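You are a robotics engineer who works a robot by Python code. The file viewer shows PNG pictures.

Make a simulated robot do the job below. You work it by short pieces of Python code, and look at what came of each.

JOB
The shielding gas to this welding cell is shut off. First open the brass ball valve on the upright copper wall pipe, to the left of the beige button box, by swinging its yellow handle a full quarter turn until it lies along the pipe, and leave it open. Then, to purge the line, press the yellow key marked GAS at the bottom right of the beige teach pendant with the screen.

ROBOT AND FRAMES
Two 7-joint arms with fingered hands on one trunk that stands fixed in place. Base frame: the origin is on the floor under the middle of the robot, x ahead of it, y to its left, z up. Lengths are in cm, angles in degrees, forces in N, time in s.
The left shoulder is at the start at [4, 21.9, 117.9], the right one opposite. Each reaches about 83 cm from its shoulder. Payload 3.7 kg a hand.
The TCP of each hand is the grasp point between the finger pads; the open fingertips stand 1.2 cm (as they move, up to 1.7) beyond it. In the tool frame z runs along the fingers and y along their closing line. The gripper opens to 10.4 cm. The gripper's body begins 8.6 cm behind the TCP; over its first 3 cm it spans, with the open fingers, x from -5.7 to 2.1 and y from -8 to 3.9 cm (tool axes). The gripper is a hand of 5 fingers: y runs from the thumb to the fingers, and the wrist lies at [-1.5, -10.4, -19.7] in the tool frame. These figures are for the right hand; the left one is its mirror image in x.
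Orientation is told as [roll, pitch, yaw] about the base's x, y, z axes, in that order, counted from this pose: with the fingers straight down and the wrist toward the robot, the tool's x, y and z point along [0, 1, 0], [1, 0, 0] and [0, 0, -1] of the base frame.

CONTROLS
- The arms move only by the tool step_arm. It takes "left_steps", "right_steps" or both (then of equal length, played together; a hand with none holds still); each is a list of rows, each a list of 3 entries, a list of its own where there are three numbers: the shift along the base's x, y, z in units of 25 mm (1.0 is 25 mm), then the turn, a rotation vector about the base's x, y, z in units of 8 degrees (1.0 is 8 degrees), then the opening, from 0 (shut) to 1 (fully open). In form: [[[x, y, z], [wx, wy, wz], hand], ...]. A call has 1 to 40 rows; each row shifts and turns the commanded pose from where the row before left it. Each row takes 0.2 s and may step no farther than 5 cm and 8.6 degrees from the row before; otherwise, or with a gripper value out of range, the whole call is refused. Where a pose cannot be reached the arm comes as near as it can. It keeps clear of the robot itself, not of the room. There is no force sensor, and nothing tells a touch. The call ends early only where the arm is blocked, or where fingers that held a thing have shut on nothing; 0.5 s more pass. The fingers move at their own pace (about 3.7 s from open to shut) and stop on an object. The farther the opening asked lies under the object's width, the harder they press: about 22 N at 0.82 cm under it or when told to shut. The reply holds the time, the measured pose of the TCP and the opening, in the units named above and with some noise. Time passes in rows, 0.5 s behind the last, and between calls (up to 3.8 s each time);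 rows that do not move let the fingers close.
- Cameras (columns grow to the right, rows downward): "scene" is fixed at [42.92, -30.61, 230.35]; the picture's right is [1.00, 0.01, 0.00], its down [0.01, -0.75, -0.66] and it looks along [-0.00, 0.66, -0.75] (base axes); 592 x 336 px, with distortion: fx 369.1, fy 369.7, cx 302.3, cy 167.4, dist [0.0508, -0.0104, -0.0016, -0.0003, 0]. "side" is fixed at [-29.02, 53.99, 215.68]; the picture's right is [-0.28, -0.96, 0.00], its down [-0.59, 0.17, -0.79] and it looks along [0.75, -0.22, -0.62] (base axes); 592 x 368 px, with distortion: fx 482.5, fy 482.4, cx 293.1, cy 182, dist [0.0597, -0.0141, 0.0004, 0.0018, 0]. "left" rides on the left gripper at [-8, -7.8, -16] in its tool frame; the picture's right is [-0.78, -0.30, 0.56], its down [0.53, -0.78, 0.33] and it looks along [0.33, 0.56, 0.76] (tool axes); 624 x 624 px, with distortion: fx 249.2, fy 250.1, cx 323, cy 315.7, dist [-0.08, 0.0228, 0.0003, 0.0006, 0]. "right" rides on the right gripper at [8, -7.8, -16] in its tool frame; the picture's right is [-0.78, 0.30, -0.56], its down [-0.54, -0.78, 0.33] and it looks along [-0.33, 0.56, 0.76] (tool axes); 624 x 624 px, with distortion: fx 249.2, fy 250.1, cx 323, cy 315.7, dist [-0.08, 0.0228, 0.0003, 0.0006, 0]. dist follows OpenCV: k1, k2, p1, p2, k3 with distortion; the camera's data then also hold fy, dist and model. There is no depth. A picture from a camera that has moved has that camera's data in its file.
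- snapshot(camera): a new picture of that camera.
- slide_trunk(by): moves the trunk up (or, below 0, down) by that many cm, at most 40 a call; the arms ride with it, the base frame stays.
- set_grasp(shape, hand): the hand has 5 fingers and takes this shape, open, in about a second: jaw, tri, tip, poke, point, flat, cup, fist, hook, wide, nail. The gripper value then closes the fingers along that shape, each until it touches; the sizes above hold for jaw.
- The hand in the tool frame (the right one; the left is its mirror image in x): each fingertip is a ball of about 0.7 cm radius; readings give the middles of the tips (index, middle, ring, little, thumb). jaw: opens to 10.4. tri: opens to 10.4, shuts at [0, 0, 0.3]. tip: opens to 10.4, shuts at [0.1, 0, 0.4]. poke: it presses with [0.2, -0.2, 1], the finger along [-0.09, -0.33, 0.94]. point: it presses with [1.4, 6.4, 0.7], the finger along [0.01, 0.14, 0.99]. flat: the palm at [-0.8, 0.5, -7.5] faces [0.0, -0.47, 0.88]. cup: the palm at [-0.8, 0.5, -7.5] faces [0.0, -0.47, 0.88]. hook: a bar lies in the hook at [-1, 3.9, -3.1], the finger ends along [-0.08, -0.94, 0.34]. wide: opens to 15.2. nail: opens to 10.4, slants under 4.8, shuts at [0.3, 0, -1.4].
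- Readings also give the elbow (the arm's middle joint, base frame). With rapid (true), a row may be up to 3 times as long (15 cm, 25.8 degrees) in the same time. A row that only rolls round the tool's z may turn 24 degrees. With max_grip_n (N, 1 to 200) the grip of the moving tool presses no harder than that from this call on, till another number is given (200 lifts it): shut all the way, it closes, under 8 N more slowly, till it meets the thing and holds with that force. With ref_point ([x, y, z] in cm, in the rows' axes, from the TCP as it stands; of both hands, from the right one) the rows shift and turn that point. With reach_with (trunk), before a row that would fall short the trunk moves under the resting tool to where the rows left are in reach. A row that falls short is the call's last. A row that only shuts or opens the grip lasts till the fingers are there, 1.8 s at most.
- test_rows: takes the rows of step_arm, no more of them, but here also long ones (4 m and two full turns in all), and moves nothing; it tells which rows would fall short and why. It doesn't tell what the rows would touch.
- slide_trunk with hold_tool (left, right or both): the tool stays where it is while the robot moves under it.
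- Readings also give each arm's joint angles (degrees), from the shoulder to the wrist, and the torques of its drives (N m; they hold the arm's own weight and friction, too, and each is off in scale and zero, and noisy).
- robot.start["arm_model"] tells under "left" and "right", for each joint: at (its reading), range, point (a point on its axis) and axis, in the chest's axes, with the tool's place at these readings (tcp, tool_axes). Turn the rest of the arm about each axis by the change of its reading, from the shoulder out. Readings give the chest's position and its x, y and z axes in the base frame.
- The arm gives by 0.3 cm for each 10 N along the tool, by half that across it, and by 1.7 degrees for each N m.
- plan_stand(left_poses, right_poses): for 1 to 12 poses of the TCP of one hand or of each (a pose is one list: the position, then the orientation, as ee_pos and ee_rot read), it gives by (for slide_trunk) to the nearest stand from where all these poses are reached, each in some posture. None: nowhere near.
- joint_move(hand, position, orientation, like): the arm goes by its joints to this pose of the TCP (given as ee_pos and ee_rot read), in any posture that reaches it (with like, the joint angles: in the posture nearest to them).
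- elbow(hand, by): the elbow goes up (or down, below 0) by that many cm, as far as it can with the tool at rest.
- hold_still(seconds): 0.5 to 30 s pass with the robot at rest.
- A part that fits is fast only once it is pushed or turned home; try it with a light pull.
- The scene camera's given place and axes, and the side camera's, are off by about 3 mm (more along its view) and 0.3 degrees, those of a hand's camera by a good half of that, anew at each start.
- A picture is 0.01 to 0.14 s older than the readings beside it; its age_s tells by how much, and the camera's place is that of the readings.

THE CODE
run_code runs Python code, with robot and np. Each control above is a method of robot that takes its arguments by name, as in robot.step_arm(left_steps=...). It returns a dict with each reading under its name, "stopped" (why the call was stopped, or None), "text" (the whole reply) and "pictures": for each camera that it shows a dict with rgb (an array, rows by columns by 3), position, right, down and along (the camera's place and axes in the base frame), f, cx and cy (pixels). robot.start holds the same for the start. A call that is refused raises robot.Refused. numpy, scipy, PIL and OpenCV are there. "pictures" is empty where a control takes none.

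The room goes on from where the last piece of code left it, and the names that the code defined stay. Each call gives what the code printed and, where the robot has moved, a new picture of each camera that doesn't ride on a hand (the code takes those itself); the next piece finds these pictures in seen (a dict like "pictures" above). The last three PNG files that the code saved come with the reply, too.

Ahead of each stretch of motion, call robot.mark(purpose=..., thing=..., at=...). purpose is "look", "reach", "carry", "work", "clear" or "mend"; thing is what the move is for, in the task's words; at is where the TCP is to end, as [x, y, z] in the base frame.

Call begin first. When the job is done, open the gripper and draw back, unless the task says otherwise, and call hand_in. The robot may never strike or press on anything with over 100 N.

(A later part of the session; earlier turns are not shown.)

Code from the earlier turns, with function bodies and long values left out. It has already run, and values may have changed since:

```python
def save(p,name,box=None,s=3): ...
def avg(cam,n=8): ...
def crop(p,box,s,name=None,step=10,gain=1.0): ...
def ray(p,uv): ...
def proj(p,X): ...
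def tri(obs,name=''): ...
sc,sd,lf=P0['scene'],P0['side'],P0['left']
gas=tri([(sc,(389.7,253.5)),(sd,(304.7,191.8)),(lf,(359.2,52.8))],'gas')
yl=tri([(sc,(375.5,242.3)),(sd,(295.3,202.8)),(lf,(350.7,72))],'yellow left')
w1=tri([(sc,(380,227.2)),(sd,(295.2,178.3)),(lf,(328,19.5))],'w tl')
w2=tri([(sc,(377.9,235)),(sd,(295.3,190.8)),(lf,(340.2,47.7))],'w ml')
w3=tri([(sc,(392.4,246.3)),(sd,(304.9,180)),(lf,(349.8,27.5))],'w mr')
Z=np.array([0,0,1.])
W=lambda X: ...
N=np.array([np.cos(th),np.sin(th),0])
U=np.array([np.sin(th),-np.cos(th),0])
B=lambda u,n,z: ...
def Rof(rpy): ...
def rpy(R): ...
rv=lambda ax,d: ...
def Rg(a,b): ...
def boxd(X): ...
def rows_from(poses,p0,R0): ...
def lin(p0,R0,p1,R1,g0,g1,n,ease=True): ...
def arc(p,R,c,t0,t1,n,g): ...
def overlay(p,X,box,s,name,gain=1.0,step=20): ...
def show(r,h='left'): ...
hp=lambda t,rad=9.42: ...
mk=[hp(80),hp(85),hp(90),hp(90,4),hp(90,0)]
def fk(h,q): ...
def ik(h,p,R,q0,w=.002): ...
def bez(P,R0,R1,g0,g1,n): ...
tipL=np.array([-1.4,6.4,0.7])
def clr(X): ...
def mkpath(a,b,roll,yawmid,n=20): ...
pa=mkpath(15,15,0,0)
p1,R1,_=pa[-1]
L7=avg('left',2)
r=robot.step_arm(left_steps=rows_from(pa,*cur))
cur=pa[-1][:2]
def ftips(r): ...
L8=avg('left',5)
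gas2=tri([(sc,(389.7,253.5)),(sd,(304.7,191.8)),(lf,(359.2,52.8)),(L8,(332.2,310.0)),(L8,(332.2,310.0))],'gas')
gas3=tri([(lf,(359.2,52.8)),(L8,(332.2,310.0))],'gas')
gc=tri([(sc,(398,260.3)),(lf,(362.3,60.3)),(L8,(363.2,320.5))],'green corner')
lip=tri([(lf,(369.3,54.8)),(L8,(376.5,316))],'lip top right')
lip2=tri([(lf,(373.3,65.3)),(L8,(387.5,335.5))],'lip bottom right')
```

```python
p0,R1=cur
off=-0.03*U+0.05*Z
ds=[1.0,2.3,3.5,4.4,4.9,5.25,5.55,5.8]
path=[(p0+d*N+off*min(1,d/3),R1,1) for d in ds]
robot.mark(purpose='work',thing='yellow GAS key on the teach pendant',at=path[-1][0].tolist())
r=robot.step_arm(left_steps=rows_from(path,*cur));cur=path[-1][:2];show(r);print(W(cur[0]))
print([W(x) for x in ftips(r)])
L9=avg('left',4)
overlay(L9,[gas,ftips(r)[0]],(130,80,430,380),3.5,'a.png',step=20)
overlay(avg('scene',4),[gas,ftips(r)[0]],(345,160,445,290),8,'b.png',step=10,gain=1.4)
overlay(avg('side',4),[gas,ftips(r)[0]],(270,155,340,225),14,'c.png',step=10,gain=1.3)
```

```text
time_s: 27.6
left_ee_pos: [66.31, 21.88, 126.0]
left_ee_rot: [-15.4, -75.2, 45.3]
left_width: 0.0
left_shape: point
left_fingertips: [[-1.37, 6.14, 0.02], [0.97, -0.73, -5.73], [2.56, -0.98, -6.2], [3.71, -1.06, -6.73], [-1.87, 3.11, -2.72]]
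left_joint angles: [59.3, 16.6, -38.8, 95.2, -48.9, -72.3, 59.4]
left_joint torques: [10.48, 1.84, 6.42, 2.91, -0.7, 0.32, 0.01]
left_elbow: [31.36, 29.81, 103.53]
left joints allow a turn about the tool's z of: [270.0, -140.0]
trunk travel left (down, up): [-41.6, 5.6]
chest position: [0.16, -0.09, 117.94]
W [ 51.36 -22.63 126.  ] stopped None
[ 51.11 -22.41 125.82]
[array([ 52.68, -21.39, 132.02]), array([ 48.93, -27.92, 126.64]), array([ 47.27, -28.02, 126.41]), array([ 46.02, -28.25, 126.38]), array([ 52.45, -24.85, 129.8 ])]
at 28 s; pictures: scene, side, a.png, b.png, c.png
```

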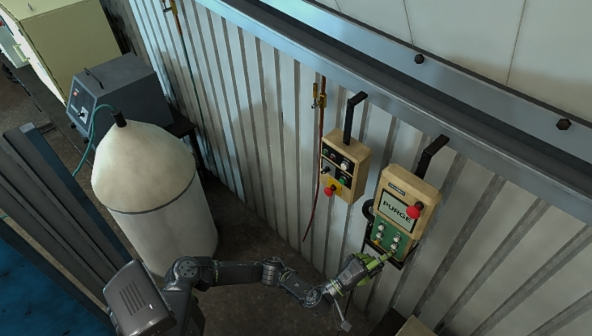

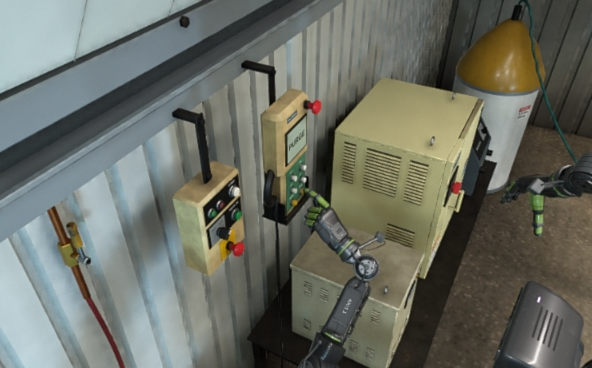

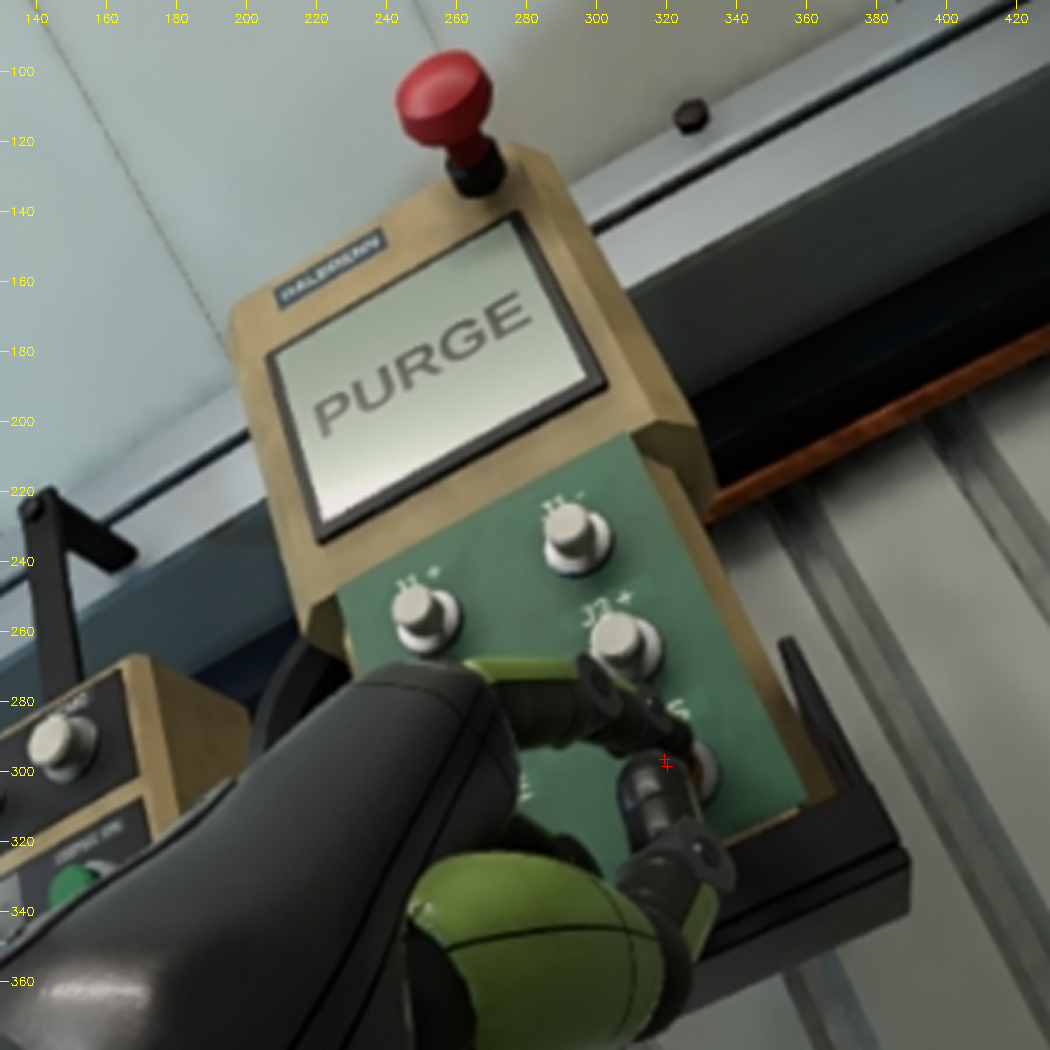

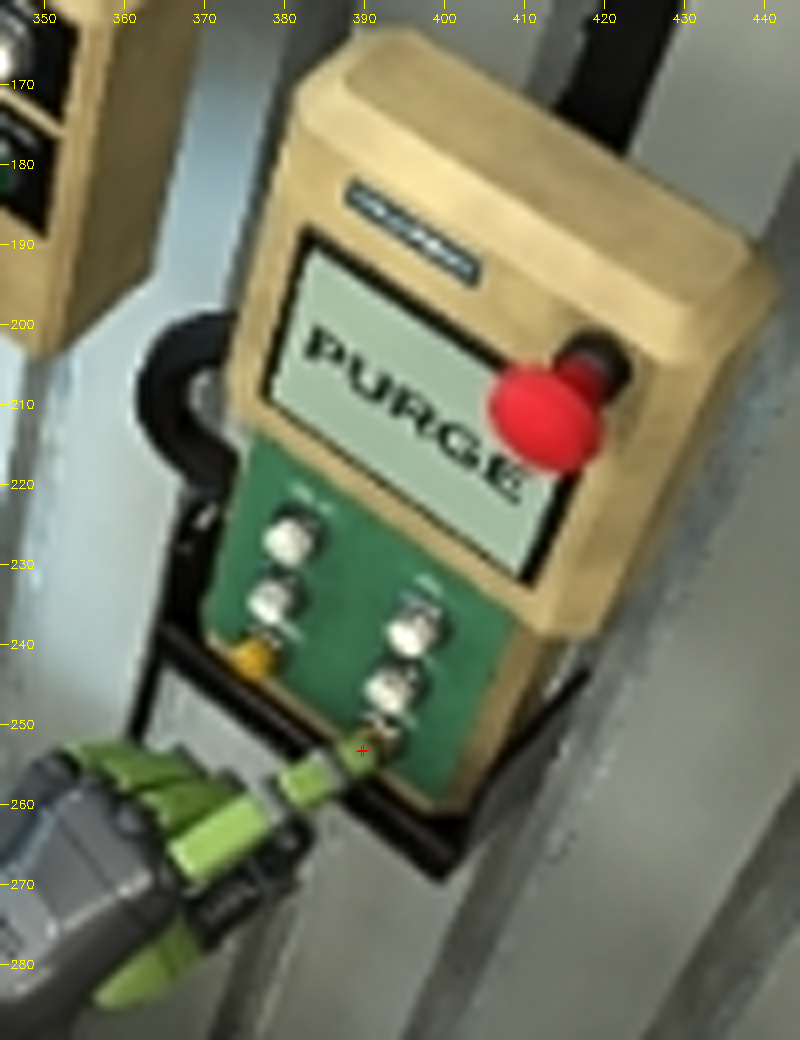

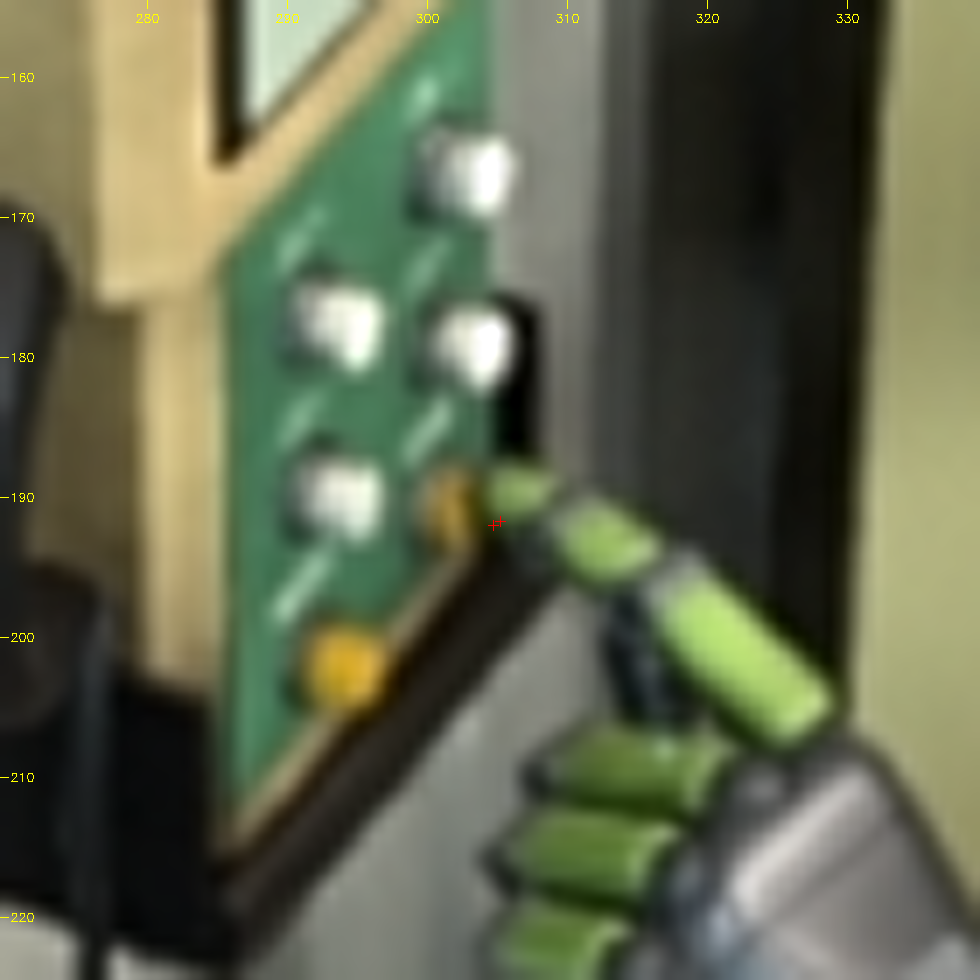

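```python
pE=cur[0]-15*N
path=lin(cur[0],cur[1],pE,cur[1],1,1,6)
rows=rows_from(path,*cur)
t=robot.test_rows(left_steps=rows);print(t['text'])
assert 'every row is in reach' in t['text']
robot.mark(purpose='clear',thing='yellow GAS key on the teach pendant',at=pE.tolist())
r=robot.step_arm(left_steps=rows);cur=path[-1][:2]
assert r['stopped'] is None
r=robot.set_grasp(shape='jaw',hand='left');show(r)
crop(avg('left',4),(150,160,450,460),3.5,'a.png',step=20)
crop(avg('scene',4),(295,70,455,280),5,'b.png',gain=1.4)
overlay(avg('side',4),mk,(30,80,340,300),4,'c.png',step=20,gain=1.2)
```

```text
every row is in reach
left fingertips at the last pose, as now bent (base frame): [[57.6, 11.4, 132.1], [50.3, 9.4, 126.7], [49.0, 10.4, 126.4], [48.0, 11.2, 126.5], [54.9, 9.2, 129.8]]
time_s: 30.2
left_ee_pos: [55.66, 11.61, 125.85]
left_ee_rot: [-15.1, -74.9, 45.2]
left_width: 9.24
left_shape: jaw
left_fingertips: [[-0.66, 5.94, 0.32], [1.06, 5.04, 0.39], [2.74, 5.42, 0.2], [4.31, 4.67, -1.55], [-0.09, -5.37, 0.26]]
left_joint angles: [57.3, 5.5, -48.7, 110.2, -58.6, -91.6, 46.8]
left_joint torques: [9.58, -1.31, 4.7, 3.45, -0.79, 0.83, -0.06]
left_elbow: [31.03, 23.35, 101.54]
trunk travel left (down, up): [-41.6, 5.6]
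chest position: [0.19, -0.08, 117.64]
W [ 51.09 -37.42 125.85] stopped None
at 30 s; pictures: scene, side, a.png, b.png, c.png
```

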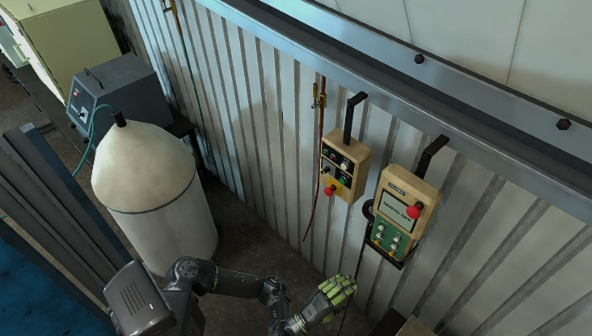

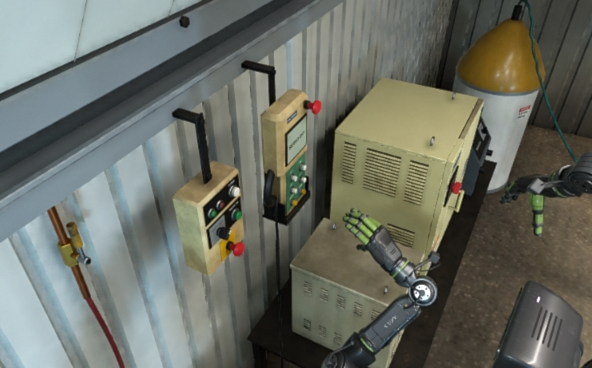

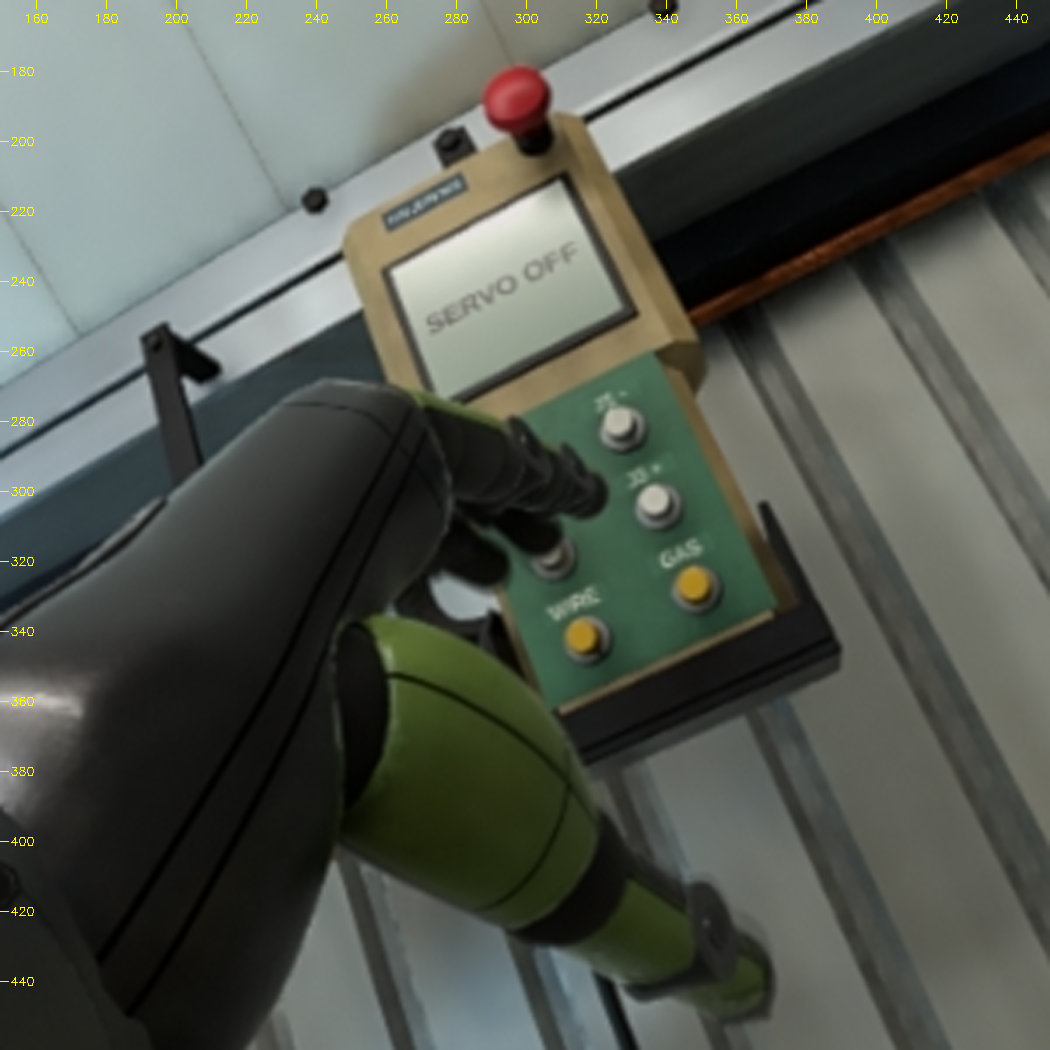

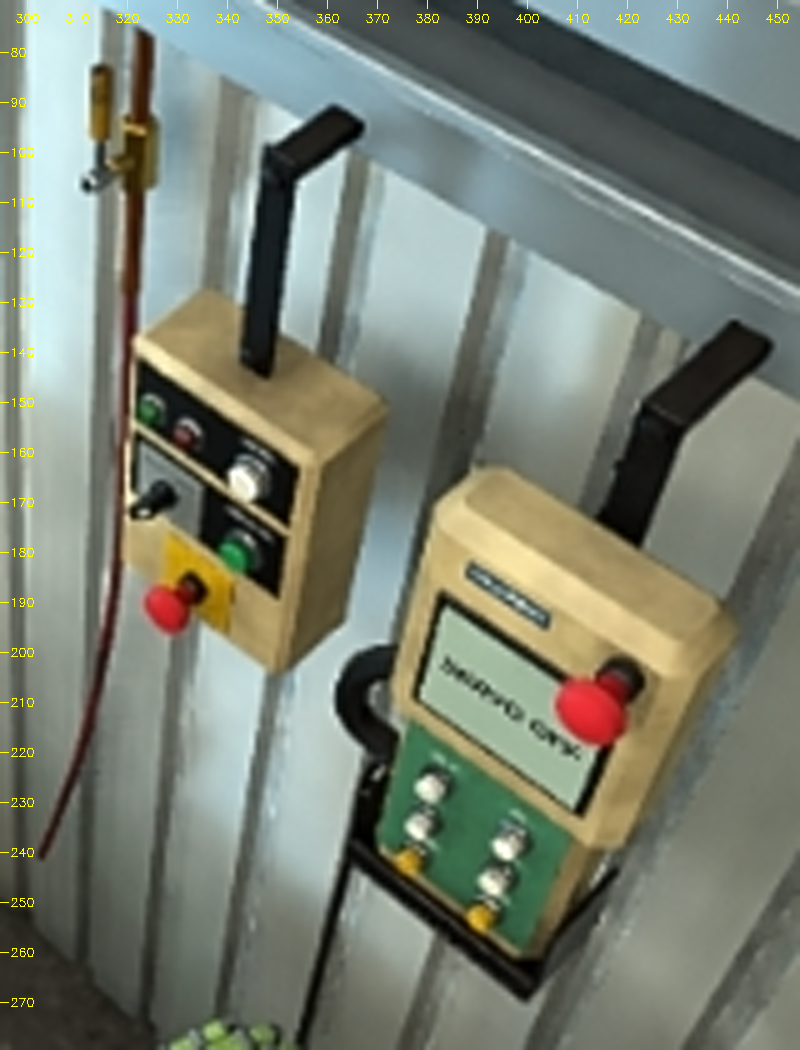

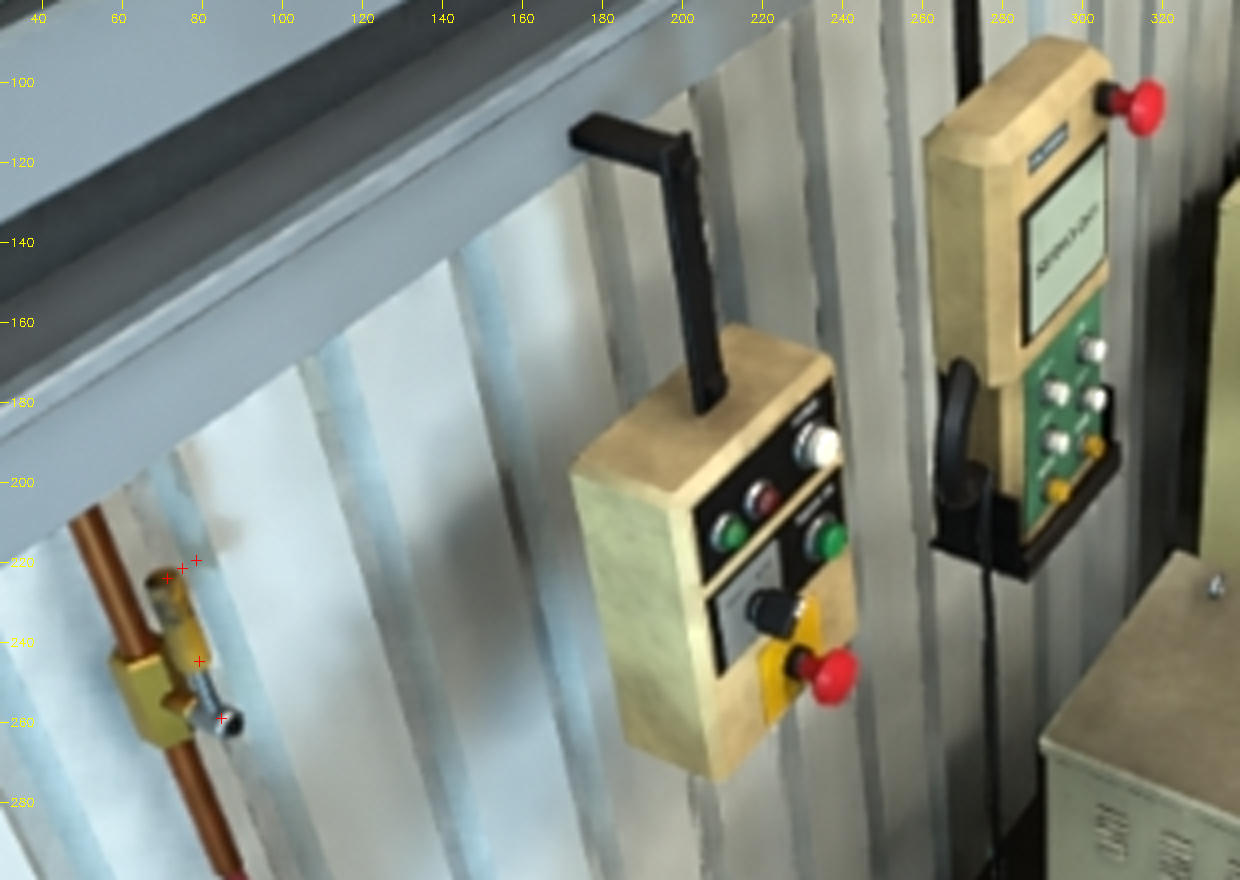

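Request:
hand_in()

```text
Handed in.
```

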